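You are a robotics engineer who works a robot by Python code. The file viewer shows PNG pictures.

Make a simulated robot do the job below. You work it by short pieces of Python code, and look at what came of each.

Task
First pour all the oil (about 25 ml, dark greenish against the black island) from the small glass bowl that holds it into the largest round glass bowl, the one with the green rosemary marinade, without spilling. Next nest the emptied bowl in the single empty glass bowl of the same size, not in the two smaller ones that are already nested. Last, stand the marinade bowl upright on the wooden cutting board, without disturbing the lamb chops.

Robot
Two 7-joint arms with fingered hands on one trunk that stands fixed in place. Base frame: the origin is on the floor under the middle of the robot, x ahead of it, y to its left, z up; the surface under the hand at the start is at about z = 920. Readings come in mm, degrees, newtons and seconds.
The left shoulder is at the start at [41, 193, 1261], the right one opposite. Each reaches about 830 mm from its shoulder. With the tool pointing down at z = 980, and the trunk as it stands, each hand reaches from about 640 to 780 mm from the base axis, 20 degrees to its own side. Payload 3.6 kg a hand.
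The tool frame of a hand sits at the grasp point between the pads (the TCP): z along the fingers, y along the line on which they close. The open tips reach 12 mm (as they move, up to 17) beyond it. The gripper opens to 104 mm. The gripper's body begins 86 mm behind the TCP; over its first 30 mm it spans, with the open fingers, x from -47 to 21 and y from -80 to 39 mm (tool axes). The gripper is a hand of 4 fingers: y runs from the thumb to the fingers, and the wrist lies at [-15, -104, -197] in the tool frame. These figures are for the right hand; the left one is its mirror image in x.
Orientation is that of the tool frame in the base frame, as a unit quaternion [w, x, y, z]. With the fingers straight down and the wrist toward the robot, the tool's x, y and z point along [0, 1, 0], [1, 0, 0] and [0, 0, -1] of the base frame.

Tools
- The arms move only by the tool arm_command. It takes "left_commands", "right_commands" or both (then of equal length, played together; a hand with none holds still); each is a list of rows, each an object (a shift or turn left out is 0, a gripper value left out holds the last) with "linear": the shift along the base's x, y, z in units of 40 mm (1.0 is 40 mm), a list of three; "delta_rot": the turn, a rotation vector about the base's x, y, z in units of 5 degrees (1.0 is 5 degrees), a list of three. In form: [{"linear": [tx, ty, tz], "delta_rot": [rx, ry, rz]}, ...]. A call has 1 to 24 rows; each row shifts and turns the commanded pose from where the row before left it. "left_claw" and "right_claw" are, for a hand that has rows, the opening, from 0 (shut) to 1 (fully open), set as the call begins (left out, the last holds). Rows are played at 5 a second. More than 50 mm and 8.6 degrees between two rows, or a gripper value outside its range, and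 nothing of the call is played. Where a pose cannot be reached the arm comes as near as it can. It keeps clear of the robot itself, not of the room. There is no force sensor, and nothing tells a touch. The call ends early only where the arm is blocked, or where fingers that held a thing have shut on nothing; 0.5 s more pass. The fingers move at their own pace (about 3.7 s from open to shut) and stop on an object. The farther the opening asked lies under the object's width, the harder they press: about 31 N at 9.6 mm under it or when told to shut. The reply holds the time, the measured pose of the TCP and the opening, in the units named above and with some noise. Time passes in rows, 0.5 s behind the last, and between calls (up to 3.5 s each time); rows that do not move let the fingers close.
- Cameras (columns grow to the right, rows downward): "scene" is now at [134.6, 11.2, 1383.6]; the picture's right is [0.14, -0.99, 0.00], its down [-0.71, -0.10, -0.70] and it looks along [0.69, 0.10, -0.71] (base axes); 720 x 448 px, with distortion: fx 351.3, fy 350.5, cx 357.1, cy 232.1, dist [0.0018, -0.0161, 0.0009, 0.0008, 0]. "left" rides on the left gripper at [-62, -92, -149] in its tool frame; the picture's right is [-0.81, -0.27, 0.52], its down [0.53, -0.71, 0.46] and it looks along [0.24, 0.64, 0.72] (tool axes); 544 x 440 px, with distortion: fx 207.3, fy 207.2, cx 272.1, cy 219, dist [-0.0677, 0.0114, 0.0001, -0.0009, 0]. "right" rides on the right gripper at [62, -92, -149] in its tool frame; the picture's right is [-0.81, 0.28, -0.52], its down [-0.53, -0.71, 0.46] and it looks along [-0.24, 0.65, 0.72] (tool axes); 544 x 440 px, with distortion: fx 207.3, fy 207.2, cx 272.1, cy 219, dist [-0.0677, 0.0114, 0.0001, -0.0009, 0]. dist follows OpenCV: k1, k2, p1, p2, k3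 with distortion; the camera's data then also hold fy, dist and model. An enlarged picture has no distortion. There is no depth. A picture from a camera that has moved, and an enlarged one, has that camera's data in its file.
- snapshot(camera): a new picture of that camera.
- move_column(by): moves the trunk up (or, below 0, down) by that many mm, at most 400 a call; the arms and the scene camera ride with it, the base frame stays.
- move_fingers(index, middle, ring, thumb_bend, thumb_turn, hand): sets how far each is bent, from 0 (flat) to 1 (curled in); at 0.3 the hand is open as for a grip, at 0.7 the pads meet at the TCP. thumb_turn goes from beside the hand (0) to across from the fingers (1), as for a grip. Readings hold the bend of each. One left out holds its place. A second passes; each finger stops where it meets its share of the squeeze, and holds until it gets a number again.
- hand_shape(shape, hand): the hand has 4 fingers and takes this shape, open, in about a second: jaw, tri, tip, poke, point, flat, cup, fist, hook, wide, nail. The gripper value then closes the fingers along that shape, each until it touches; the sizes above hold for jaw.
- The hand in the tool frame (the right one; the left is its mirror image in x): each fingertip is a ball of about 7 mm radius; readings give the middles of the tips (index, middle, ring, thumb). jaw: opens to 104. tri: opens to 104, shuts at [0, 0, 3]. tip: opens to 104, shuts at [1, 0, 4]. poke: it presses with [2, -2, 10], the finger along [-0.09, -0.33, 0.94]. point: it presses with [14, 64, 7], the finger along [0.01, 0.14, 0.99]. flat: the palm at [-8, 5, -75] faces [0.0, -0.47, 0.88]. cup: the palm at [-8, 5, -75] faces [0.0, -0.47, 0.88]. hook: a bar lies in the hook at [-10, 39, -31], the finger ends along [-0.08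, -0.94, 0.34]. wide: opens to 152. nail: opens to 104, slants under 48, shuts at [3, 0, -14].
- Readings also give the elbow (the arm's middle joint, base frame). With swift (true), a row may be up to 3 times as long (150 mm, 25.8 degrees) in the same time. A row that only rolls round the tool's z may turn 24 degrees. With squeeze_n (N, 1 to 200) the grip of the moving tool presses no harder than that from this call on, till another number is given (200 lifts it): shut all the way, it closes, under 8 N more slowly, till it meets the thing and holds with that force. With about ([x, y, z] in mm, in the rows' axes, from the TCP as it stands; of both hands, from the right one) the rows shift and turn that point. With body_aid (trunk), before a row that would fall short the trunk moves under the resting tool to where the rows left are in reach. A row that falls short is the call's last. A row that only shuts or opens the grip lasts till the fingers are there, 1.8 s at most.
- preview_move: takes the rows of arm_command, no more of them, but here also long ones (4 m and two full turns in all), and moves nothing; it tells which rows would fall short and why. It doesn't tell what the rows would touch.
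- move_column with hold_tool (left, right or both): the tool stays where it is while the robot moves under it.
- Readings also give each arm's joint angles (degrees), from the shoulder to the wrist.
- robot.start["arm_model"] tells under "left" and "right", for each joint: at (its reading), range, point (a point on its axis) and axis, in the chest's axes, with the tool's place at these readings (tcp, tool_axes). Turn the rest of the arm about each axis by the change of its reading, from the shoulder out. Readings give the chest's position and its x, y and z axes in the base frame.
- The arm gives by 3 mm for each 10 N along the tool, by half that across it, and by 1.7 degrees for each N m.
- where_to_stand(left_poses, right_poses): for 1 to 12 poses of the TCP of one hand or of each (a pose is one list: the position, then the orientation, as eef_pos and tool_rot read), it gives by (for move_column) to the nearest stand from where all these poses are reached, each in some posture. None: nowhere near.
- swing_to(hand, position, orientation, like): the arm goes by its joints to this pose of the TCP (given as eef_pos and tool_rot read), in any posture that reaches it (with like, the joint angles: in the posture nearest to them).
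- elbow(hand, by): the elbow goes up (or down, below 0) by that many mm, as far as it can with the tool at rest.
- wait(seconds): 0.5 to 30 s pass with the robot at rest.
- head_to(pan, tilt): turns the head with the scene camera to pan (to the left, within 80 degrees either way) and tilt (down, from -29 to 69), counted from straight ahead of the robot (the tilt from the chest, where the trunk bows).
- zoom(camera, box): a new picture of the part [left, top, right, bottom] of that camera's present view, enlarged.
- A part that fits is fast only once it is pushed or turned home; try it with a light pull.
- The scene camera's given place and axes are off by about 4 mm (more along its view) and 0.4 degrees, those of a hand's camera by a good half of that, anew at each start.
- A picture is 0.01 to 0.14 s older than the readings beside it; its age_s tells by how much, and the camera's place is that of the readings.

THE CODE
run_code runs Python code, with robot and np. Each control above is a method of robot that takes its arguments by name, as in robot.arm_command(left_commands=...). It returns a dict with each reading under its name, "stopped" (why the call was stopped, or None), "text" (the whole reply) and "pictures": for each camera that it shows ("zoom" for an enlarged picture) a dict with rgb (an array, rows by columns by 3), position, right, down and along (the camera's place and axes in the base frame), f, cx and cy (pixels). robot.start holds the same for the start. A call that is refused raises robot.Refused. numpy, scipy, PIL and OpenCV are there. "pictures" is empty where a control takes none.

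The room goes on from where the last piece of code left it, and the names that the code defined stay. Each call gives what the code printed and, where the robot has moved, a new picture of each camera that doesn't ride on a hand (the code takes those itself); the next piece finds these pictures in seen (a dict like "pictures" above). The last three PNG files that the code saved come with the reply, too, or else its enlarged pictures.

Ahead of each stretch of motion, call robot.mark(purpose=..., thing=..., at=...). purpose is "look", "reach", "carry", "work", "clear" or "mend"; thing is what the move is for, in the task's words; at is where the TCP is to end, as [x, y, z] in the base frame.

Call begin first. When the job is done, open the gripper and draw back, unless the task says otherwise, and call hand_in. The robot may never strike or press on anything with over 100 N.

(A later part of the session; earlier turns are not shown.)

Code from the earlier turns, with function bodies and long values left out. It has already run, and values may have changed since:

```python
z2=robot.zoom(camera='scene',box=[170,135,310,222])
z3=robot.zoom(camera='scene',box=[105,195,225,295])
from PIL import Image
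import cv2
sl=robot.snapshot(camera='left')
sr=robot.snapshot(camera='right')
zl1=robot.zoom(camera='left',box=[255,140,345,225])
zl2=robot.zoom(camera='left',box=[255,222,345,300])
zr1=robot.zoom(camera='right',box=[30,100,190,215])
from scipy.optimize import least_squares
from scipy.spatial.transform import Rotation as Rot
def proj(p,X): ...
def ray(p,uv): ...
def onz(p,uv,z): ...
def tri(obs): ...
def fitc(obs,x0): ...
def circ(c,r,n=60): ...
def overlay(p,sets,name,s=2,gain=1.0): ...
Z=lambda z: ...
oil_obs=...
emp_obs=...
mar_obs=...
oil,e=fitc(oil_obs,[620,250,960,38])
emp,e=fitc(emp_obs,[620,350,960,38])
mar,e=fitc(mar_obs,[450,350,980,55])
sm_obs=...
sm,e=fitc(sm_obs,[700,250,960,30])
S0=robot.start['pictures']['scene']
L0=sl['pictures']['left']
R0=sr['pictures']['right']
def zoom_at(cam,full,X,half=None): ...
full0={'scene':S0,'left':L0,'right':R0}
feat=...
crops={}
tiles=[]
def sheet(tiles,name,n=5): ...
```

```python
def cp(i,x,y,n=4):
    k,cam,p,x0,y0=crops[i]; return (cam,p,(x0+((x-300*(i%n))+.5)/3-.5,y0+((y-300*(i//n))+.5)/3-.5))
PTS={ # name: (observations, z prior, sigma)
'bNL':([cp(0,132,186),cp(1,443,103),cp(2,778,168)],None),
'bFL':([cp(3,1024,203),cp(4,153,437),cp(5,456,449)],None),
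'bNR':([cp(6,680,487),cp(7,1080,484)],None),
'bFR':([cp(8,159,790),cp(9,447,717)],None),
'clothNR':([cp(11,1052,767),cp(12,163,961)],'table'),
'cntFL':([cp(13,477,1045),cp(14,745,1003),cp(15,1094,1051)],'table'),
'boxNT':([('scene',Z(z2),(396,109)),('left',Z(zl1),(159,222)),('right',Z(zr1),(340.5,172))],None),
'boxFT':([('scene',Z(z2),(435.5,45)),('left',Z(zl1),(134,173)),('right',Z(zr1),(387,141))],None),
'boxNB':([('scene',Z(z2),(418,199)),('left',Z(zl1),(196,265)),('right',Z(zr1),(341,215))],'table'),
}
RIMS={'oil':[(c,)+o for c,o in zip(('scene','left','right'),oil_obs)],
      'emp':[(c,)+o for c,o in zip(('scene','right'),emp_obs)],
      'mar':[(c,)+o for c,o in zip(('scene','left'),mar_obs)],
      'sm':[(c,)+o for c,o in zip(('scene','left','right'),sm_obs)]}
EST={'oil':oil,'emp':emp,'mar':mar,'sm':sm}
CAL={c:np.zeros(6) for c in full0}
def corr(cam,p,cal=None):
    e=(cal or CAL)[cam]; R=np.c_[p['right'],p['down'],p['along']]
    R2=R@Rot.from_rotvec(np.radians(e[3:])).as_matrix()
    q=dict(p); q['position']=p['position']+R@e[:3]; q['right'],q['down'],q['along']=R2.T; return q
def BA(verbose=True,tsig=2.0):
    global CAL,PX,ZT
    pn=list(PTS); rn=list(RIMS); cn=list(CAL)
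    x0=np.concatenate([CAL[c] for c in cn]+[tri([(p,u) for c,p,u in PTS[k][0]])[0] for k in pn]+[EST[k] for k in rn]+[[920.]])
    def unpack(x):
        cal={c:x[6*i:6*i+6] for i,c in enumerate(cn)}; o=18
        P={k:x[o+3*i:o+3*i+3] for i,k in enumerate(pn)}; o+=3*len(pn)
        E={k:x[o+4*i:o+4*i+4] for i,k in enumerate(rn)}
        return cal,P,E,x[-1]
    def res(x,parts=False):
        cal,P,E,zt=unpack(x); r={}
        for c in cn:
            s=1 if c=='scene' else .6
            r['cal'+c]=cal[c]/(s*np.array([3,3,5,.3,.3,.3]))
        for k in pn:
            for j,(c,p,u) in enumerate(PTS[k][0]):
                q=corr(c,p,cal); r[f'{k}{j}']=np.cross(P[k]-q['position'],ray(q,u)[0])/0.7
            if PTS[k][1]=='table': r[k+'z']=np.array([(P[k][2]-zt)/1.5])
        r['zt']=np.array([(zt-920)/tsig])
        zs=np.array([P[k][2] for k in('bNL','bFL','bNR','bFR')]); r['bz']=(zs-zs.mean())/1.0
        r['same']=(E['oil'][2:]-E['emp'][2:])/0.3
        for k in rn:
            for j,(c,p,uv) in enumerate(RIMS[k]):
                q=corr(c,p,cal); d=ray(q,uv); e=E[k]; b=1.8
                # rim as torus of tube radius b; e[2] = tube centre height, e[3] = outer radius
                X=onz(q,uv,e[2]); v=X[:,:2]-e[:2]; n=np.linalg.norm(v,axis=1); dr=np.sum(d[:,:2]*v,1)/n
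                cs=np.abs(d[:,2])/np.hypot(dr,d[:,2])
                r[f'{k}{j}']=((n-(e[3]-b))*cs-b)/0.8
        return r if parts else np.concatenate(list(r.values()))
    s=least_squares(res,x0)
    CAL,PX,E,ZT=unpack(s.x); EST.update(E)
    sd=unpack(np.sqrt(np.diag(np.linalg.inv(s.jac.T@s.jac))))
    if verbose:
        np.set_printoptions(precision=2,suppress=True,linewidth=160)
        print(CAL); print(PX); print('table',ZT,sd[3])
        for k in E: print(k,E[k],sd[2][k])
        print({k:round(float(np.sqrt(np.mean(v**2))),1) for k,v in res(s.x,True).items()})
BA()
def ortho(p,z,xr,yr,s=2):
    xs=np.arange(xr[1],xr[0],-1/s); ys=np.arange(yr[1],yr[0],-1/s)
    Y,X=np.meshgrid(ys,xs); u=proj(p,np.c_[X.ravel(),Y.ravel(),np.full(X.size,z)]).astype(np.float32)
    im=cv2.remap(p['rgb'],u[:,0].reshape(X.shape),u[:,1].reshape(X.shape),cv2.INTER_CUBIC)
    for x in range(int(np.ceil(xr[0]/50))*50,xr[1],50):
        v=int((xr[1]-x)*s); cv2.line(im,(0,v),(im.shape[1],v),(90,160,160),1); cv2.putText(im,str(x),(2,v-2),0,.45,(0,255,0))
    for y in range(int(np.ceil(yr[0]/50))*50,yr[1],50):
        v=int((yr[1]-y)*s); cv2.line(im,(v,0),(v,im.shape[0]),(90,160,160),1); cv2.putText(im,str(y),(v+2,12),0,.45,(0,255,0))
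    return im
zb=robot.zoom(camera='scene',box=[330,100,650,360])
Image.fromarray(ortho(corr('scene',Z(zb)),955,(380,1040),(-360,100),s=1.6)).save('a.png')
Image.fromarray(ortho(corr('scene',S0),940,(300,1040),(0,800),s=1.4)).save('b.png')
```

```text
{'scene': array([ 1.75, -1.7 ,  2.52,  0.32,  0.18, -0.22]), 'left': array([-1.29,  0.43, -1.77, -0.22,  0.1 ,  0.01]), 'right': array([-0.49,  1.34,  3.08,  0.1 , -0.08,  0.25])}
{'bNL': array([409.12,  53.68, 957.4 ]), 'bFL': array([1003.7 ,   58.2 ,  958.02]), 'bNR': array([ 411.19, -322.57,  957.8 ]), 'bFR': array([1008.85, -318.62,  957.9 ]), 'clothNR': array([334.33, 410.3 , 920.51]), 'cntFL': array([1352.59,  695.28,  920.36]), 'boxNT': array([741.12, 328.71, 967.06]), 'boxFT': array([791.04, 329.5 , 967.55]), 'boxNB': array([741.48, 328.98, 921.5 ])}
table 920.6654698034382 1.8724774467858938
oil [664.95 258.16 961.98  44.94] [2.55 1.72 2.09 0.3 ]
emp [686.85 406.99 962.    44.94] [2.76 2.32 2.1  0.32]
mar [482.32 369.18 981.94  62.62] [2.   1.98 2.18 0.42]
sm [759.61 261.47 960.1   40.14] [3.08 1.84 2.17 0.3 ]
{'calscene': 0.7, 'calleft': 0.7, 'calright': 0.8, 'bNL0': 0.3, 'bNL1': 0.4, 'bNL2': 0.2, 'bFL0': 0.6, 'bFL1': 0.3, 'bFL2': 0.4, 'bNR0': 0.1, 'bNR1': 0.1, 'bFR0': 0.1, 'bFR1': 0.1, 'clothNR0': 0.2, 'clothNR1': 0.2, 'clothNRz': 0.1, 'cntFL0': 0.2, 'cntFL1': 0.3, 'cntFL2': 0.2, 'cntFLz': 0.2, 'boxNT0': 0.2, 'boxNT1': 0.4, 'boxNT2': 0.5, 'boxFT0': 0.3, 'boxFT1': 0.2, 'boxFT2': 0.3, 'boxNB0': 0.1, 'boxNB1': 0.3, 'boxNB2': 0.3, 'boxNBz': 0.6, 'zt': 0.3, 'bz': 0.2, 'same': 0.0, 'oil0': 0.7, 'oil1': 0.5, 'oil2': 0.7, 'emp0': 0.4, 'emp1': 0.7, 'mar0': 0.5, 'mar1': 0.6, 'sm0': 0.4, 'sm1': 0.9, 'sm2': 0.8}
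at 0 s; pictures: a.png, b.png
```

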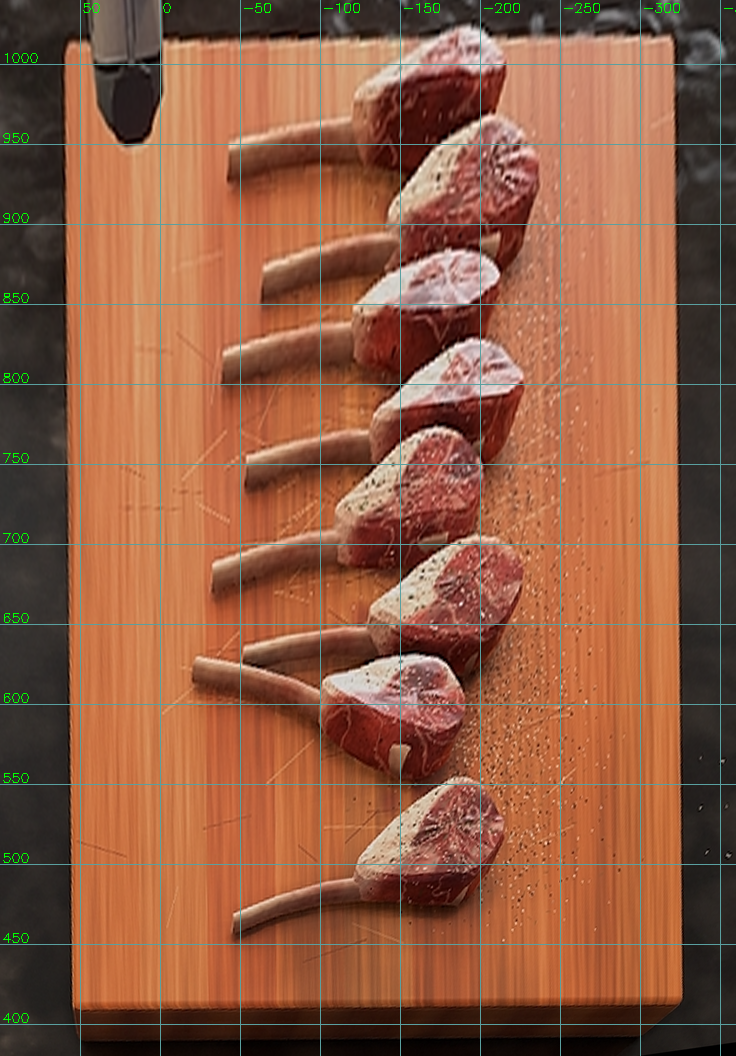

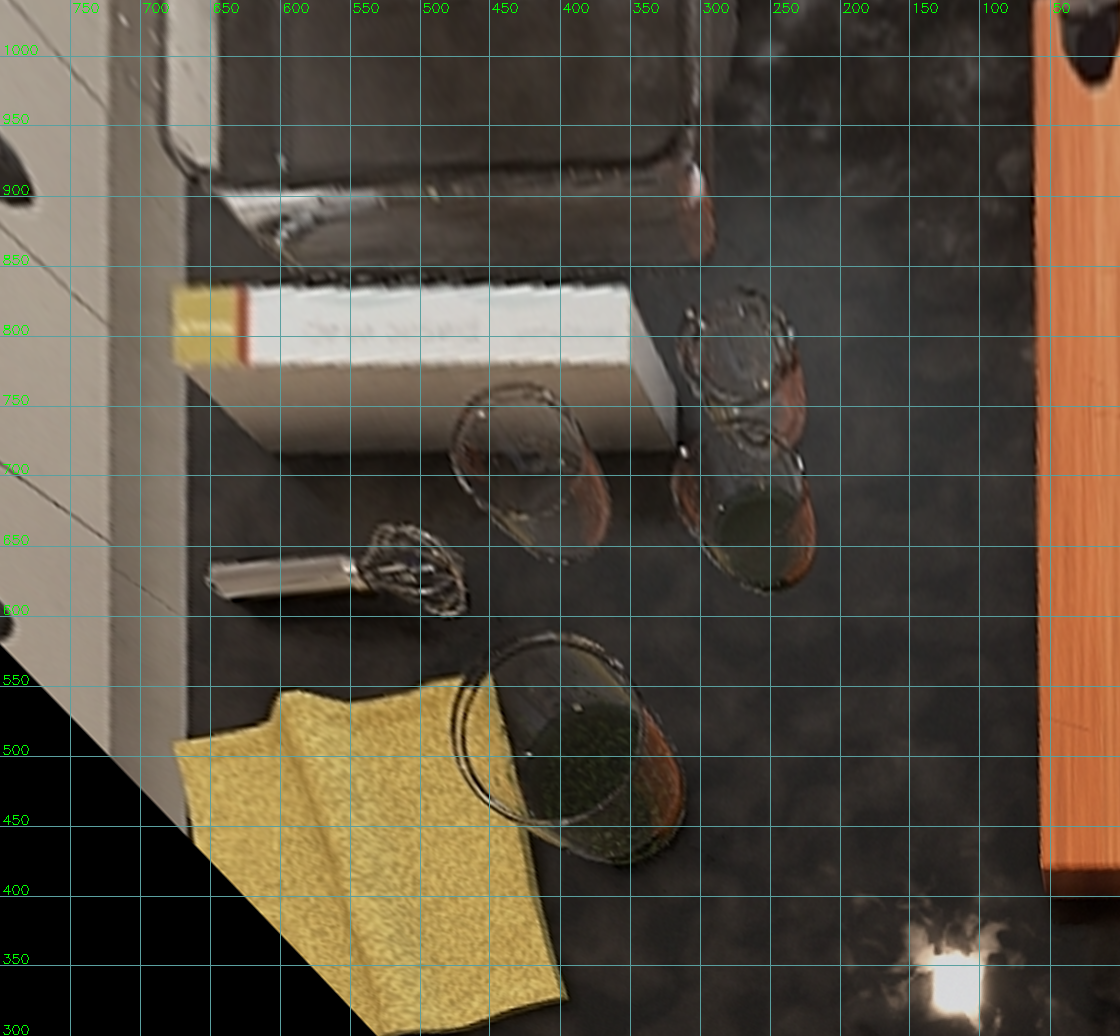

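```python
def profile(cam,p,uv,c,zs):
    from scipy.interpolate import splprep,splev
    uv=np.array(uv,float); tck,_=splprep(uv.T,s=0); U=np.array(splev(np.linspace(0,1,300),tck)).T
    q=corr(cam,p); out=[]
    for z in zs:
        d=np.linalg.norm(onz(q,U,z)[:,:2]-c[:2],axis=1); out.append((z,round(d[:150].min(),1),round(d[150:].min(),1)))
    return np.array(out)
print(profile('scene',Z(z2),np.array([(800,598),(820,640),(850,682),(890,718),(940,740),(1000,750),(1060,746),(1120,728),(1170,698),(1210,655),(1232,605),(1242,550)])/2,EST['oil'],np.arange(921,962,3)).T)
print(profile('scene',Z(z2),np.array([(124,480),(150,520),(190,562),(240,593),(290,607),(340,608),(400,598),(460,576),(510,543),(548,497),(564,445),(565,410)])/2,EST['emp'],np.arange(921,962,3)).T)
print(profile('scene',Z(z3),np.array([(388,612),(420,652),(480,702),(540,742),(600,768),(670,781),(740,781),(820,768),(900,738),(980,690),(1045,625),(1085,555),(1103,470),(1098,400),(1080,335)])/2,EST['mar'],np.arange(921,982,4)).T)
AM=robot.start['arm_model']
def fk(q,hand='left',st=None,full=False):
    st=st or ST; m=AM[hand]; R=np.eye(3); t=np.zeros(3); pts=[]
    for i in range(7):
        a=np.array(m['axis'][i]); p=np.array(m['point'][i]); pts.append(R@p+t)
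        Ri=Rot.from_rotvec(a/np.linalg.norm(a)*np.radians(q[i]-m['at'][i])).as_matrix()
        t=R@(p-Ri@p)+t; R=R@Ri
    C=np.array(st['chest axes']).T; c=np.array(st['chest position'])
    P=C@(R@np.array(m['tcp'])+t)+c; Rt=C@R@np.array(m['tool_axes']).T
    return (P,Rt,np.array(pts)@C.T+c) if full else (P,Rt)
ST=robot.start
print(fk(ST['left_joint angles'],full=True))
RD=np.array([[0,1,0],[1,0,0],[0,0,-1.]]).T
def ori(az,lean=0,pitch=0):
    # az: azimuth of tool y; lean>0: hand body leans toward tool +x ; pitch>0: hand body leans toward -y
    return Rot.from_euler('z',az,degrees=True).as_matrix()@RD@Rot.from_euler('y',-lean,degrees=True).as_matrix()@Rot.from_euler('x',-pitch,degrees=True).as_matrix()
def quat(R):
    x,y,z,w=Rot.from_matrix(R).as_quat(); return [float(w),float(x),float(y),float(z)]
def qR(q): return Rot.from_quat([q[1],q[2],q[3],q[0]]).as_matrix()
print(ori(0,20)@[0,0,-100], ori(0,0,20)@[0,0,-100])
sh=fk(ST['left_joint angles'],full=True)[2][1]
for nm,P in (('oil',[665,258,958]),('emp',[687,407,972])):
    for az in (-70,-50,50,60,75,90):
        print(nm,az,[int(np.linalg.norm(np.array(P)+ori(az,l)@[15,-104,-197]-sh)) for l in (-30,-20,-10,0,10,20,30)])
for az,l in ((60,10),(60,20),(-55,0),(-55,-10)):
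    r=robot.where_to_stand(left_poses=[[665,258,958]+quat(ori(az,l)),[687,407,972]+quat(ori(az,l))]); print(az,l,r['text'])
```

```text
[[921.  924.  927.  930.  933.  936.  939.  942.  945.  948.  951.  954.  957.  960. ]
 [ 28.7  32.3  35.4  37.6  38.9  39.9  40.8  41.5  42.   42.4  42.7  43.3  44.2  45.5]
 [ 28.7  32.3  35.3  37.4  38.8  39.9  40.8  41.6  42.3  43.1  44.2  45.6  47.3  49.3]]
[[921.  924.  927.  930.  933.  936.  939.  942.  945.  948.  951.  954.  957.  960. ]
 [ 27.5  31.5  35.7  37.7  39.1  40.2  41.1  41.8  42.4  42.8  43.   43.7  44.8  46.4]
 [ 27.1  31.3  34.9  37.3  38.9  40.   40.9  41.6  42.6  44.1  45.9  48.2  50.7  53.5]]
[[921.  925.  929.  933.  937.  941.  945.  949.  953.  957.  961.  965.  969.  973.  977.  981. ]
 [ 46.2  50.   53.   55.2  56.6  57.7  58.6  59.5  60.3  61.   61.4  61.4  61.6  62.1  63.1  64.3]
 [ 46.1  49.8  52.5  54.4  55.9  57.1  58.   58.7  59.2  59.5  59.7  60.2  61.   62.2  63.7  65.5]]
(array([ 370.75,  314.16, 1221.79]), array([[-0.,  1.,  0.],
       [ 1.,  0., -0.],
       [-0.,  0., -1.]]), array([[  42.28,  124.81, 1261.23],
       [  42.25,  192.81, 1261.23],
       [  40.55,  285.91, 1271.04],
       [  61.42,  501.81, 1309.47],
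       [ 137.57,  461.05, 1352.89],
       [ 266.13,  328.93, 1418.96],
       [ 299.32,  328.97, 1375.01]]))
[ 0.   34.2  93.97] [-34.2    0.    93.97]
oil -70 [538, 567, 599, 633, 667, 701, 734]
oil -50 [514, 538, 567, 597, 629, 660, 691]
oil 50 [637, 609, 581, 554, 530, 510, 494]
oil 60 [660, 629, 598, 568, 540, 515, 495]
oil 75 [692, 658, 625, 591, 560, 531, 507]
oil 90 [720, 686, 652, 618, 585, 556, 531]
emp -70 [609, 639, 671, 705, 739, 773, 805]
emp -50 [576, 604, 636, 669, 702, 736, 767]
emp 50 [657, 634, 612, 591, 573, 559, 548]
emp 60 [680, 653, 627, 601, 578, 558, 542]
emp 75 [715, 683, 652, 621, 592, 566, 544]
emp 90 [746, 713, 679, 645, 613, 584, 558]
60 10 by: -200.0
60 20 by: -100.0
-55 0 by: None
-55 -10 by: None
at 0 s; pictures: scene
```

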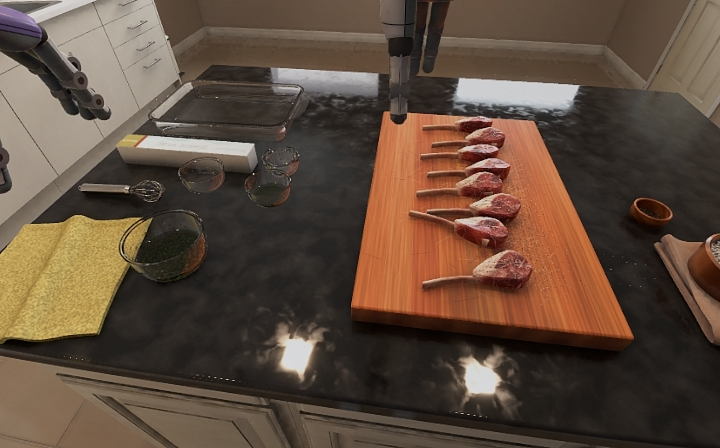

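```python
def ik(P,R,q0,hand='left',st=None,w=0.02,mg=2):
    rng=np.array(AM[hand]['range']); lo,hi=rng[:,0]+mg,rng[:,1]-mg
    q0=np.clip(q0,lo+1e-3,hi-1e-3)
    def res(q):
        p,r=fk(q,hand,st); return np.r_[p-P,np.degrees(Rot.from_matrix(r@R.T).as_rotvec())*3,w*(q-q0)]
    s=least_squares(res,q0,bounds=(lo,hi),max_nfev=40)
    return s.x,np.linalg.norm(s.fun[:6])
q0=np.array(ST['left_joint angles'])
def row(P0,R0,P1,R1):
    return {'linear':[float(v) for v in (np.array(P1)-P0)/40],'delta_rot':[float(v) for v in np.degrees(Rot.from_matrix(R1@R0.T).as_rotvec())/5]}
def cur(hand='left'): return np.array(ST[hand+'_eef_pos'],float),qR(ST[hand+'_tool_rot'])
def prev(poses,hand='left'):
    P,R=cur(hand); rows=[]
    for p,r in poses: rows.append(row(P,R,p,r)); P,R=np.array(p,float),r
    return robot.preview_move(**{hand+'_commands':rows})['text']
for az,l in ((55,10),(55,20),(55,30),(65,30)):
    for P in ([665,258,958],[687,407,972],[687,407,1020]):
        q,e=ik(np.array(P),ori(az,l),q0); print(az,l,P,q.round(0),round(e,1),fk(q,full=True)[2][3].round(0))
    print(prev([([665,258,1020],ori(az,l)),([665,258,958],ori(az,l)),([665,258,1020],ori(az,l)),([687,407,1020],ori(az,l)),([687,407,972],ori(az,l))]))
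```

```text
55 10 [665, 258, 958] [ 71.  22. -38.  66.   9. -86.  78.] 0.0 [ 294.  292. 1103.]
55 10 [687, 407, 972] [ 79.  29. -33.  46.  16. -70.  61.] 0.1 [ 299.  330. 1145.]
55 10 [687, 407, 1020] [ 82.  30. -33.  50.  18. -76.  60.] 0.0 [ 302.  338. 1162.]
left hand would fall short: row 1, 2, 3 (row 1: joint 1, 2 at its end (1 is at the shoulder); short by 3.0 mm and 0.0 degrees; another posture of the arm reaches the last pose; with body_aid the robot looks for a place from which the rows are in reach)
left fingertips at the last pose, as now bent (base frame): [[726.0, 450.0, 970.0], [713.0, 461.0, 966.0], [699.0, 471.0, 967.0], [653.0, 358.0, 970.0]]
55 20 [665, 258, 958] [ 63.  23. -29.  75.   6. -80.  80.] 0.0 [ 268.  300. 1072.]
55 20 [687, 407, 972] [ 71.  33. -26.  56.  19. -65.  65.] 0.0 [ 273.  350. 1119.]
55 20 [687, 407, 1020] [ 75.  34. -26.  59.  21. -72.  64.] 0.0 [ 278.  357. 1137.]
every row is in reach
left fingertips at the last pose, as now bent (base frame): [[726.0, 450.0, 971.0], [714.0, 460.0, 964.0], [700.0, 471.0, 962.0], [654.0, 358.0, 970.0]]
55 30 [665, 258, 958] [ 57.  25. -26.  81.   7. -72.  85.] 0.0 [ 243.  315. 1055.]
55 30 [687, 407, 972] [ 64.  34. -19.  62.  21. -59.  67.] 0.0 [ 250.  360. 1097.]
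55 30 [687, 407, 1020] [ 67.  36. -20.  66.  24. -65.  67.] 0.0 [ 255.  369. 1114.]
every row is in reach
left fingertips at the last pose, as now bent (base frame): [[726.0, 450.0, 972.0], [715.0, 459.0, 963.0], [702.0, 469.0, 958.0], [654.0, 358.0, 970.0]]
65 30 [665, 258, 958] [ 59.  23. -29.  80.   1. -79.  96.] 0.0 [ 253.  304. 1058.]
65 30 [687, 407, 972] [ 64.  32. -21.  63.  12. -64.  80.] 0.0 [ 255.  351. 1095.]
65 30 [687, 407, 1020] [ 68.  34. -22.  67.  15. -70.  80.] 0.0 [ 261.  360. 1112.]
every row is in reach
left fingertips at the last pose, as now bent (base frame): [[718.0, 456.0, 972.0], [705.0, 463.0, 963.0], [691.0, 471.0, 958.0], [663.0, 353.0, 970.0]]
at 0 s; pictures: scene
```

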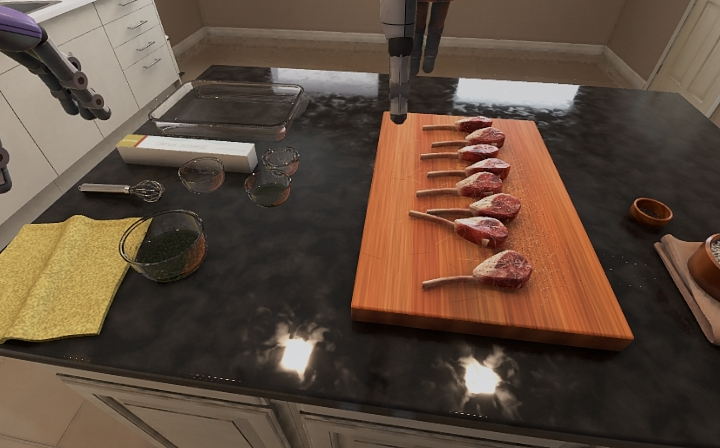

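```python
def tips(st,hand='left'):
    return np.array(st[hand+'_eef_pos'])+np.array(st[hand+'_fingertips'])@qR(st[hand+'_tool_rot']).T
def ball(p,c,r=7,n=24):
    d=c-p['position']; d/=np.linalg.norm(d); a=np.cross(d,[0.1,0.2,1]); a/=np.linalg.norm(a); b=np.cross(d,a)
    t=np.linspace(0,2*np.pi,n)[:,None]; return c+r*(np.cos(t)*a+np.sin(t)*b)
a=corr('scene',Z(robot.zoom(camera='scene',box=[0,0,200,200])))
overlay(a,[ball(a,c) for c in tips(ST)],'a.png',gain=1.4)
b=corr('scene',Z(robot.zoom(camera='scene',box=[340,0,490,135])))
overlay(b,[ball(b,c) for c in tips(ST,'right')],'b.png',gain=1.4)
c_=corr('left',Z(robot.zoom(camera='left',box=[150,150,350,350])))
overlay(c_,[ball(c_,c) for c in tips(ST)],'c.png',gain=1.3)
```

```text
at 0 s; pictures: a.png, b.png, c.png
```

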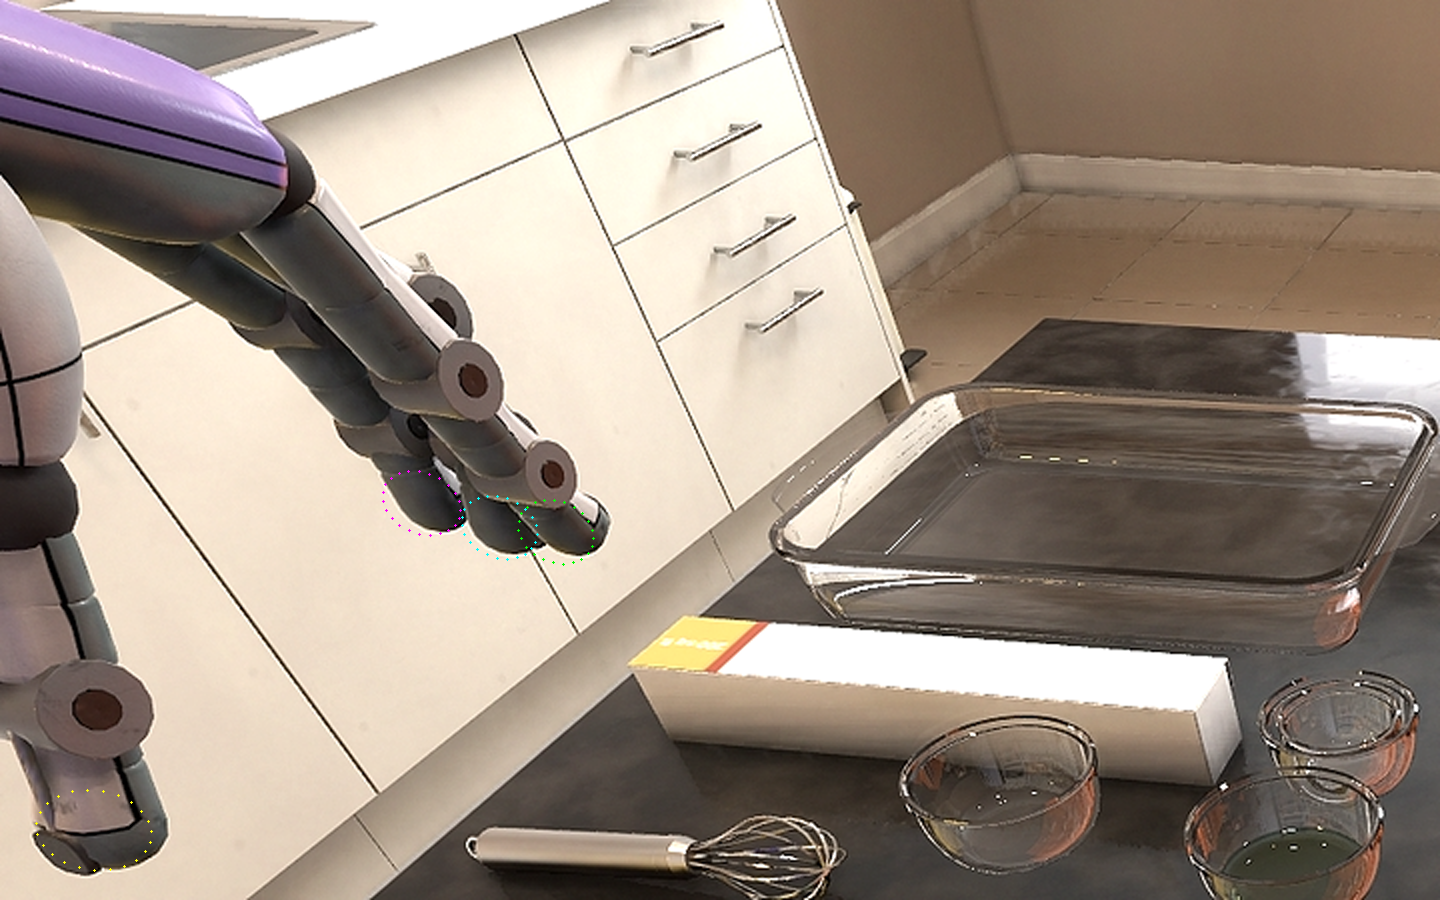

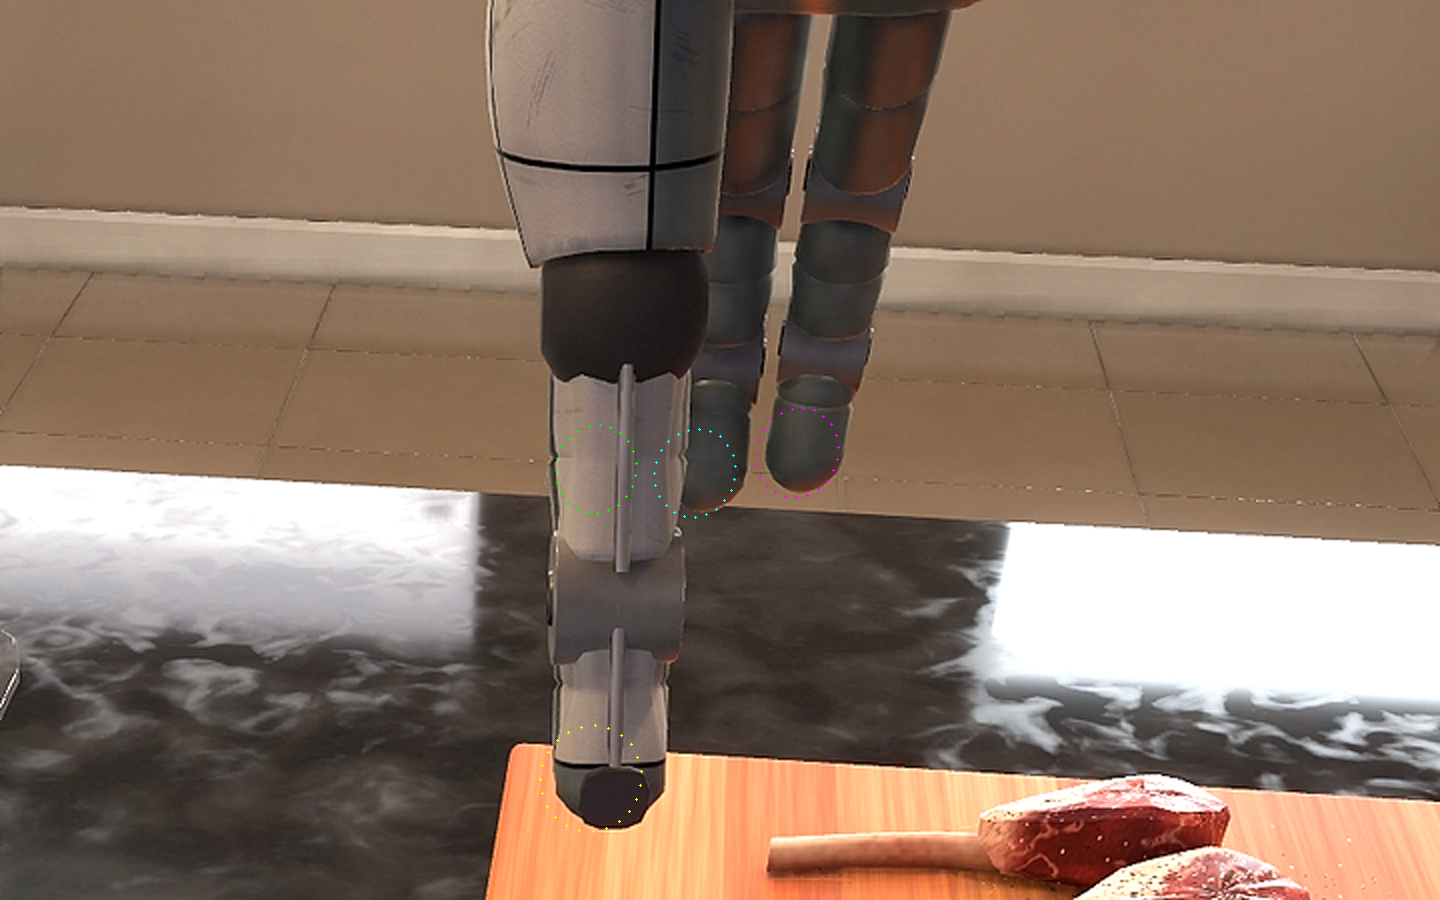

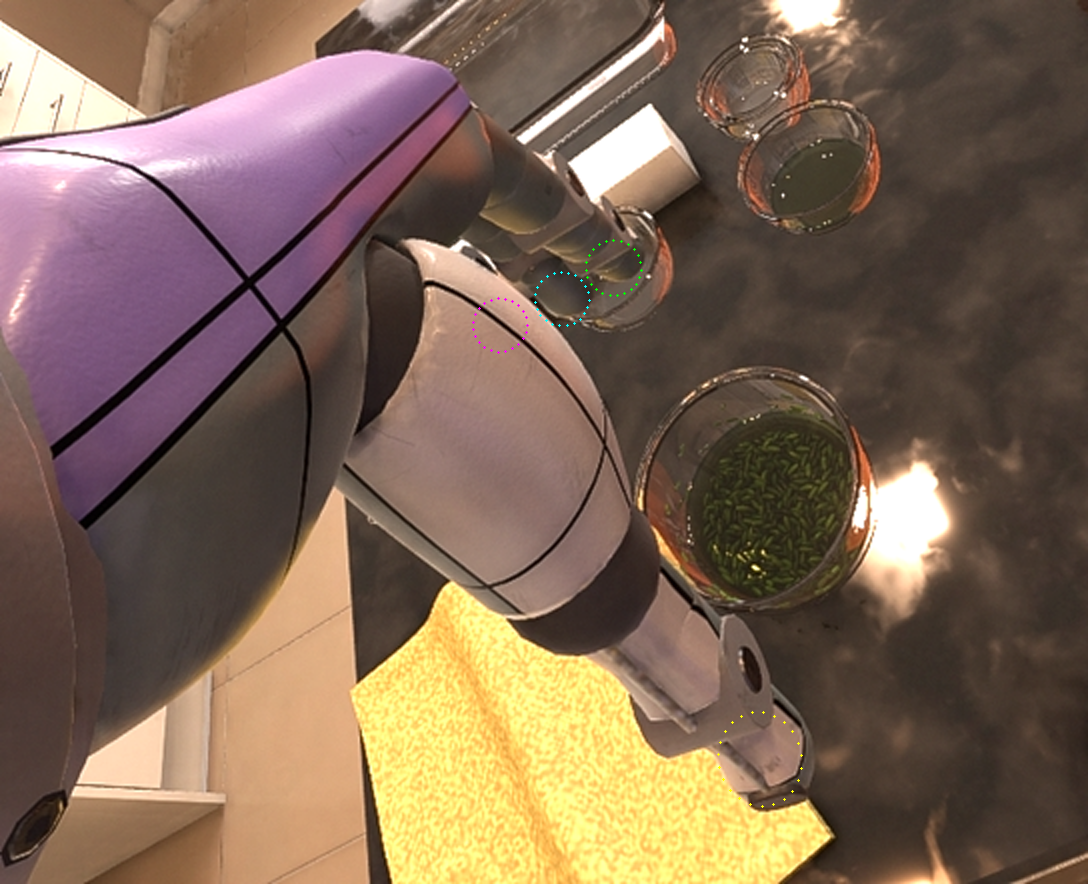

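```python
P,R=cur()
def totool(X): return (np.array(X)-P)@R
for nm,u,v in (('PIP',(472,379),(574,180)),('DIP',(552,474),(619,220)),('thIP',(98,709),(750,669))):
    X,e=tri([(a,np.array(u)/2-.5),(c_,np.array(v)/2-.5)]); print(nm,totool(X),e)
def onplane(p,uv,xt):
    d=ray(p,np.array(uv)/2-.5)@R; o=totool(p['position']); return o+d*((xt-o[0])/d[:,0])[:,None]
print('index inner',onplane(a,[(248,235),(320,322),(372,378),(410,420),(490,485),(525,512),(560,548),(585,554),(610,520)],-7))
print('thumb inner',onplane(a,[(80,380),(62,465),(75,540),(103,655),(145,760),(163,810),(163,850),(135,870),(85,875)],-1))
print('thumb mcp',onplane(a,[(5,505)],0),onplane(c_,[(590,600)],0))
```

```text
PIP [-19.38  44.57 -37.48] [np.float64(0.2911432857669602), np.float64(0.2911432857667)]
DIP [-17.45  52.94 -13.33] [np.float64(0.13230414413982292), np.float64(0.13230414413968541)]
thIP [-12.81 -52.49 -19.87] [np.float64(0.05149512391554581), np.float64(0.05149512391561698)]
index inner [[ -7.    27.31 -69.16]
 [ -7.    30.85 -52.65]
 [ -7.    34.49 -40.64]
 [ -7.    37.19 -31.1 ]
 [ -7.    46.56 -12.95]
 [ -7.    51.23  -4.51]
 [ -7.    54.92   6.  ]
 [ -7.    60.51  10.34]
 [ -7.    72.15   7.55]]
thumb inner [[ -1.   -11.45 -57.83]
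 [ -1.   -23.19 -48.21]
 [ -1.   -29.55 -37.85]
 [ -1.   -38.5  -20.86]
 [ -1.   -44.82  -3.14]
 [ -1.   -48.24   5.49]
 [ -1.   -52.98  11.06]
 [ -1.   -58.98  10.98]
 [ -1.   -65.73   6.72]]
thumb mcp [[  0.   -34.43 -46.39]] [[ -0.   -39.34 -39.64]]
at 0 s; pictures: none, as the robot has not moved
```

```python
hs=np.array([0,3,6,9,12,15,18,21,24,27,30,38,39,43.]); rs=np.array([27,32,35.3,37.4,38.9,39.9,40.8,41.5,42,42.4,42.7,43,45,45])
g=np.mgrid[-42:42:1.,-42:42:1.,3.5:43:1.].reshape(3,-1).T
ins=g[np.hypot(g[:,0],g[:,1])<np.minimum(np.interp(g[:,2]-1.5,hs,rs)-3,40.5)]
print('vol',len(ins)/1000)
for t in (40,50,55,60,65,70,75,80,85,90):
    s,c=np.sin(np.radians(t)),np.cos(np.radians(t)); print(t,np.sum(-(ins[:,0]-41.5)*s+(ins[:,2]-43)*c<0)/1000,end='; ')
print()
bowlpts=np.vstack([circ([0,0,h-43],r,36) for h,r in zip(hs,rs)]+[circ([0,0,-43],r,24) for r in (10,20)]) # origin: rim top centre
Rz=lambda a:Rot.from_euler('z',a,degrees=True).as_matrix()
Ry=lambda a:Rot.from_euler('y',a,degrees=True).as_matrix()
LEAN=20
TOFF=np.array([0,-4,-8.]) # TCP from rim top centre, in the level frame (x = tool y)
HB=[([-62,-92,-149],28),([15,-104,-197],50),([15,-71,-153],42),([0,-30,-70],20),([0,-40,-100],28),([-8,25,-85],16),([-8,-10,-110],20),([-12,44,-37],11),([-3,-50,-20],12),([35,20,-90],16)]
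def pourpose(tilt,pd,phi,lip,lean=None,toff=None):
    lean=LEAN if lean is None else lean; toff=TOFF if toff is None else toff
    B=Rz(pd)@Ry(tilt)      # bowl frame, x toward the lip
    c=np.array(lip)-B@[44,0,0]
    return c+B@Rz(phi)@toff, B@ori(phi,lean), c, B
def clear(P,R,c,B):
    m=EST['mar']; rim=circ([m[0],m[1],m[2]],m[3]-2,72)
    bp=bowlpts@B.T+c
    d1=np.min(np.linalg.norm(bp[:,None]-rim[None],axis=2))-2.5
    d2=min(np.min(np.linalg.norm(rim-(P+R@np.array(h)),axis=1))-r for h,r in HB)
    d3=min((P+R@np.array(h))[2]-r-921 for h,r in HB)
    return round(d1),round(d2),round(d3)
m=EST['mar']
qg,_=ik(np.array([665,258,1020]),ori(55,20),q0)
for phi in (65,80):
  for pd in (-20,-40,-60,-80):
    lip=np.array([m[0],m[1],1005])-5*Rz(pd)[:,0]
    q=qg; poses=[([665,258,1020],ori(55,20))]; print('phi',phi,'pd',pd)
    for t in (0,30,55,85,112):
        P,R,c,B=pourpose(t,pd,phi,lip+[0,0,max(0,(55-t)*0.7)]); q,e=ik(P,R,q); poses.append((P,R))
        f=fk(q,full=True)[2]
        if t in(55,112): print('  ',t,q.round(0),round(e,1),clear(P,R,c,B),'elbow',f[3].round(0),'wrist',f[5].round(0))
    print('  ',prev(poses).split('\n')[0])
```

```text
vol 175.3
40 37.788; 50 20.413; 55 14.323; 60 9.406; 65 5.541; 70 2.685; 75 0.842; 80 0.052; 85 0.0; 90 0.0; 
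phi 65 pd -20
   55 [ 103.   54.  -87.   88.   65. -113.   68.] 0.0 (14, 52, 110) elbow [ 247.  429. 1244.] wrist [ 504.  296. 1234.]
   112 [  95.    4. -145.    4.   82. -113.    9.] 40.5 (42, 23, 66) elbow [ 341.  197. 1167.] wrist [ 624.  221. 1109.]
   left hand would fall short: row 5, 6 (row 5: joint 1, 2, 6 at its end (1 is at the shoulder); short by 5.0 mm and 7.0 degrees; the last pose is in reach with the trunk moved by -100.0 mm; with body_aid the robot looks for a place from which the rows are in reach)
phi 65 pd -40
   55 [  88.   57.  -68.   95.   50. -113.   47.] 0.0 (14, 52, 110) elbow [ 229.  439. 1206.] wrist [ 477.  293. 1234.]
   112 [ 105.    9. -145.   36.   80. -113.   21.] 6.3 (42, 23, 66) elbow [ 351.  228. 1223.] wrist [ 605.  185. 1091.]
   left hand would fall short: row 6 (row 6: joint 1, 2, 6 at its end (1 is at the shoulder); short by 20.0 mm and 26.0 degrees; another posture of the arm reaches the last pose; with body_aid the robot looks for a place from which the rows are in reach)
phi 65 pd -60
   55 [  66.   53.  -38.  102.   34. -113.   20.] 0.0 (14, 52, 110) elbow [ 209.  431. 1144.] wrist [ 451.  299. 1234.]
   112 [ 113.   19. -138.   70.   65. -113.   32.] 0.0 (42, 23, 66) elbow [ 344.  276. 1266.] wrist [ 536.  153. 1087.]
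   left hand would fall short: row 6 (row 6: joint 1, 2, 6 at its end (1 is at the shoulder); short by 12.0 mm and 16.0 degrees; another posture of the arm reaches the last pose; with body_aid the robot looks for a place from which the rows are in reach)
phi 65 pd -80
   55 [  54.   46.  -18.  106.   26. -109.   -7.] 0.0 (14, 52, 110) elbow [ 194.  413. 1097.] wrist [ 429.  314. 1234.]
   112 [ 116.   28. -135.   94.   46. -113.   34.] 0.0 (42, 23, 66) elbow [ 327.  322. 1278.] wrist [ 459.  148. 1087.]
   left hand would fall short: row 6 (row 6: joint 1, 2, 6 at its end (1 is at the shoulder); short by 4.0 mm and 4.0 degrees; another posture of the arm reaches the last pose; with body_aid the robot looks for a place from which the rows are in reach)
phi 80 pd -20
   55 [ 113.   50. -105.   89.   68. -113.   85.] 0.0 (14, 60, 118) elbow [ 263.  415. 1272.] wrist [ 505.  266. 1217.]
   112 [  92.    2. -145.    4.   73. -113.   17.] 32.6 (42, 32, 44) elbow [ 337.  188. 1155.] wrist [ 617.  204. 1084.]
   left hand would fall short: row 5, 6 (row 5: joint 2, 6 at its end (1 is at the shoulder); short by 8.0 mm and 10.0 degrees; the last pose is in reach with the trunk moved by -50.0 mm; with body_aid the robot looks for a place from which the rows are in reach)
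phi 80 pd -40
   55 [  99.   57.  -86.   99.   50. -113.   66.] 0.0 (14, 60, 118) elbow [ 236.  437. 1233.] wrist [ 468.  264. 1217.]
   112 [ 108.   12. -145.   49.   74. -113.   37.] 14.4 (42, 32, 44) elbow [ 351.  239. 1239.] wrist [ 583.  171. 1079.]
   left hand would fall short: row 6 (row 6: joint 1, 2, 6 at its end (1 is at the shoulder); short by 22.0 mm and 28.0 degrees; another posture of the arm reaches the last pose; with body_aid the robot looks for a place from which the rows are in reach)
phi 80 pd -60
   55 [  67.   55.  -44.  108.   26. -113.   35.] 0.0 (14, 60, 118) elbow [ 203.  437. 1148.] wrist [ 433.  275. 1217.]
   112 [ 115.   17. -145.   77.   62. -113.   48.] 0.2 (42, 32, 44) elbow [ 346.  268. 1275.] wrist [ 508.  146. 1069.]
   left hand would fall short: row 6 (row 6: joint 1, 2, 6 at its end (1 is at the shoulder); short by 13.0 mm and 17.0 degrees; another posture of the arm reaches the last pose; with body_aid the robot looks for a place from which the rows are in reach)
phi 80 pd -80
   55 [  48.   47.  -17.  113.   17. -105.    5.] 0.0 (14, 60, 118) elbow [ 175.  415. 1085.] wrist [ 404.  298. 1217.]
   112 [  53.   32.  -49.   99.  -43. -113.  -16.] 0.0 (42, 32, 44) elbow [ 214.  342. 1046.] wrist [ 430.  150. 1069.]
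   left hand would fall short: row 6 (row 6: joint 1, 2, 6 at its end (1 is at the shoulder); short by 4.0 mm and 5.0 degrees; another posture of the arm reaches the last pose; with body_aid the robot looks for a place from which the rows are in reach)
at 0 s; pictures: scene
```

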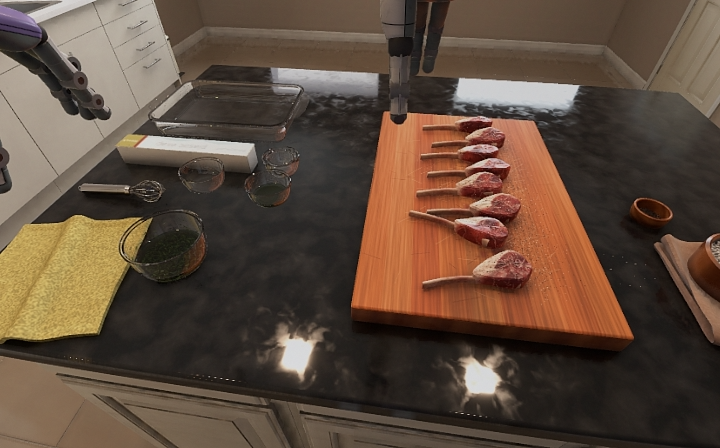

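```python
for phi in (70,80,90):
  for pd in (-90,-100,-115):
    lip=np.array([m[0],m[1],1005])-5*Rz(pd)[:,0]
    q=qg; poses=[([665,258,1020],ori(55,20))]; print('phi',phi,'pd',pd)
    for t in (0,20,45,65,85,100,115):
        P,R,c,B=pourpose(t,pd,phi,lip+[0,0,np.interp(t,[0,45,85],[40,5,-8])]); q,e=ik(P,R,q,mg=8); poses.append((P,R))
        f=fk(q,full=True)[2]
        if t in(45,115): print('  ',t,q.round(0),round(e,1),clear(P,R,c,B),'elbow',f[3].round(0),'wrist',f[5].round(0))
    print('  ',prev(poses).split('\n')[0])
```

```text
phi 70 pd -90
   45 [  47.   48.   -7.  107.   37. -100.  -12.] 0.0 (13, 61, 119) elbow [ 170.  423. 1092.] wrist [ 411.  360. 1240.]
   115 [  46.   31.  -43.  103.  -45. -106.  -28.] 0.0 (36, 16, 42) elbow [ 191.  339. 1027.] wrist [ 411.  154. 1063.]
   every row is in reach
phi 70 pd -100
   45 [ 46.  48.  -4. 105.  41. -97. -23.] 0.0 (13, 61, 119) elbow [ 167.  424. 1091.] wrist [ 410.  373. 1240.]
   115 [  49.   43.  -53.  111.  -36. -105.  -21.] 0.0 (36, 16, 42) elbow [ 183.  386. 1059.] wrist [ 374.  169. 1063.]
   every row is in reach
phi 70 pd -115
   45 [ 47.  50.  -4. 102.  50. -92. -37.] 0.0 (13, 61, 119) elbow [ 164.  430. 1098.] wrist [ 414.  391. 1240.]
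   115 [ 33.  47. -40. 121. -38. -86. -26.] 0.0 (36, 16, 42) elbow [ 121.  408. 1048.] wrist [ 326.  204. 1063.]
   every row is in reach
phi 80 pd -90
   45 [ 42.  48.  -5. 112.  31. -96.  -3.] 0.0 (13, 62, 123) elbow [ 155.  425. 1083.] wrist [ 393.  350. 1230.]
   115 [  49.   38.  -52.  105.  -43. -107.  -15.] 0.0 (36, 22, 28) elbow [ 191.  367. 1047.] wrist [ 393.  160. 1050.]
   left hand would fall short: row 8 (row 8: joint 1, 2, 6 at its end (1 is at the shoulder); short by 3.0 mm and 3.0 degrees; another posture of the arm reaches the last pose; with body_aid the robot looks for a place from which the rows are in reach)
phi 80 pd -100
   45 [ 41.  48.  -1. 110.  37. -92. -14.] 0.0 (13, 62, 123) elbow [ 150.  425. 1081.] wrist [ 391.  366. 1230.]
   115 [ 42.  43. -49. 113. -43. -98. -15.] 0.0 (36, 22, 28) elbow [ 160.  389. 1047.] wrist [ 358.  178. 1050.]
   every row is in reach
phi 80 pd -115
   45 [ 40.  46.   3. 107.  45. -89. -32.] 0.0 (13, 62, 123) elbow [ 151.  420. 1075.] wrist [ 393.  390. 1230.]
   115 [ 22.  43. -29. 122. -46. -74. -20.] 0.0 (36, 22, 28) elbow [  86.  395. 1026.] wrist [ 313.  217. 1050.]
   every row is in reach
phi 90 pd -90
   45 [ 38.  49.  -4. 116.  25. -93.   6.] 0.0 (13, 56, 116) elbow [ 141.  425. 1076.] wrist [ 378.  338. 1218.]
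   115 [  47.   41.  -55.  107.  -47. -104.   -5.] 0.0 (36, 29, 13) elbow [ 181.  378. 1050.] wrist [ 378.  167. 1034.]
   left hand would fall short: row 8 (row 8: joint 2, 6 at its end (1 is at the shoulder); short by 5.0 mm and 6.0 degrees; another posture of the arm reaches the last pose; with body_aid the robot looks for a place from which the rows are in reach)
phi 90 pd -100
   45 [ 36.  48.   1. 115.  31. -88.  -5.] 0.0 (13, 56, 116) elbow [ 134.  425. 1071.] wrist [ 374.  357. 1218.]
   115 [ 36.  43. -44. 114. -51. -91.  -7.] 0.0 (36, 29, 13) elbow [ 137.  390. 1037.] wrist [ 344.  188. 1034.]
   every row is in reach
phi 90 pd -115
   45 [ 35.  46.   7. 111.  41. -84. -24.] 0.0 (13, 56, 116) elbow [ 132.  418. 1063.] wrist [ 375.  385. 1218.]
   115 [ 15.  39. -21. 121. -55. -62. -12.] 0.0 (36, 29, 13) elbow [  55.  379. 1010.] wrist [ 302.  230. 1034.]
   every row is in reach
at 0 s; pictures: scene
```

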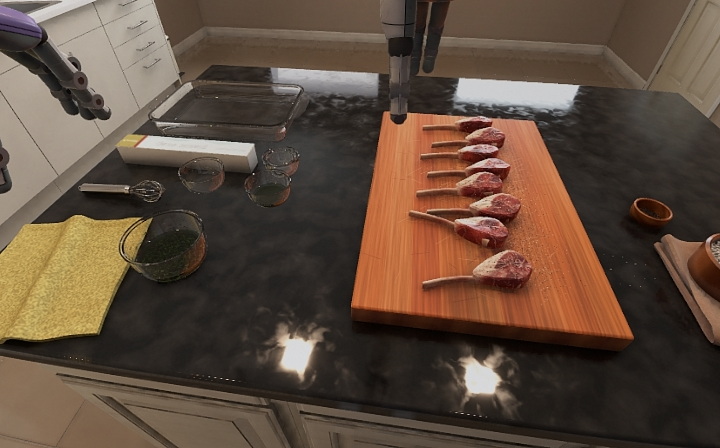

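```python
from scipy.spatial.transform import Slerp
from scipy.interpolate import PchipInterpolator
CMD={'left':(np.array([370.2,314.2,1221.7]),RD.copy()),'right':(np.array([502.,16,1231.6]),RD.copy())}
def show(st,hand='left'):
    print('t',st['time'],'stopped',st['stopped'])
    for k in ('eef_pos','finger_gap','bend','fingertips','joint angles','elbow'): print(' ',k,st[hand+'_'+k])
    P,R=CMD[hand]; print('  err',np.array(st[hand+'_eef_pos'])-P,np.degrees(Rot.from_matrix(qR(st[hand+'_tool_rot'])@R.T).as_rotvec()),'chest',st['chest position'])
def mkrows(poses,hand):
    P,R=CMD[hand]; rows=[]
    for p,r in poses: rows.append(row(P,R,p,r)); P,R=np.array(p,float),r
    return rows
def check(poses,hand='left'):
    rows=mkrows(poses,hand)
    print(len(rows),'rows; max step',round(max(np.linalg.norm(r['linear']) for r in rows)*40,1),'mm',round(max(np.linalg.norm(r['delta_rot']) for r in rows)*5,1),'deg')
    sub=poses if len(poses)<=24 else [poses[int(i)] for i in np.linspace(0,len(poses)-1,24).round()]
    t=robot.preview_move(**{hand+'_commands':mkrows(sub,hand)})['text']; print(t); return t.startswith('every row')
def play(poses,hand='left',other=None,**kw):
    global ST
    oh='right' if hand=='left' else 'left'
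    args={hand+'_commands':mkrows(poses,hand)}
    if other is not None: args[oh+'_commands']=mkrows(other,oh)
    ST=robot.arm_command(**args,**kw)
    CMD[hand]=(np.array(poses[-1][0],float),poses[-1][1])
    if other is not None: CMD[oh]=(np.array(other[-1][0],float),other[-1][1])
    show(ST,hand)
    print('\n'.join(l for l in ST['text'].split('\n') if not l.startswith(('left_','right_','chest','trunk','head','time'))))
    return ST
def ease(n,a=0.3):
    t=np.linspace(0,1,2001); v=np.minimum(1,np.minimum(t,1-t)/a); v=np.sin(v*np.pi/2); s=np.cumsum(v); s/=s[-1]
    return np.interp(np.arange(1,n+1)/n,t,s)
def bez(ctrl,s):
    from math import comb
    ctrl=np.array(ctrl,float); n=len(ctrl)-1; t=np.linspace(0,1,400)[:,None]
    C=sum(comb(n,i)*t**i*(1-t)**(n-i)*ctrl[i] for i in range(n+1))
    L=np.r_[0,np.cumsum(np.linalg.norm(np.diff(C,axis=0),axis=1))]
    if L[-1]<1e-6: return np.repeat(ctrl[:1],len(s),0)
    return np.array([np.interp(s,L/L[-1],C[:,k]) for k in range(3)]).T
def path(ctrl,R1,n,hand='left',start=None,rspan=(0,1),a=0.3):
    P0,R0=start or CMD[hand]; s=ease(n,a); Ps=bez([P0]+list(ctrl),s)
    sl_=Slerp([0,1],Rot.from_matrix([R0,R0 if R1 is None else R1]))
    u=np.clip((s-rspan[0])/(rspan[1]-rspan[0]),0,1)
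    return list(zip(Ps,sl_(u).as_matrix()))
AZ=57
o=EST['oil']; G=np.array([o[0],o[1],o[2]+1.8])+Rz(AZ)@TOFF; print(G)
ps=path([G+[-30,0,170],G+[0,0,45]],ori(AZ,LEAN),14)
if check(ps):
    robot.mark(purpose='reach',thing='small glass bowl with the oil',at=[float(v) for v in G])
    play(ps,left_claw=1.0)
    L1=robot.snapshot(camera='left')['pictures']['left']
    q=corr('left',L1)
    overlay(q,[circ(EST[k],EST[k][3]) for k in EST]+[np.array(list(PX.values()))],'a.png')
```

```text
[668.3  255.98 955.78]
14 rows; max step 35.6 mm 5.5 deg
every row is in reach
left fingertips at the last pose, as now bent (base frame): [[705.0, 301.0, 1000.0], [692.0, 310.0, 993.0], [678.0, 320.0, 991.0], [636.0, 206.0, 999.0]]
t 3.3 stopped None
  eef_pos [667.4, 254.2, 1000.2]
  finger_gap 104.0
  bend [0.3, 0.3, 0.3, 0.3, 0.97]
  fingertips [[-6.0, 57.3, 3.4], [10.9, 59.8, 4.7], [28.1, 60.1, 0.1], [-0.9, -59.3, 1.8]]
  joint angles [-61.0, 146.6, 54.4, 76.3, 60.5, -57.0, 123.9]
  elbow [315.7, 345.7, 1296.1]
  err [-0.9  -1.78 -0.58] [-0.37 -0.07  0.13] chest [23.1, 0.1, 1267.6]
left joints allow a turn about the tool's z of: [110.0, 0.0]
at 3 s; pictures: scene, a.png
```

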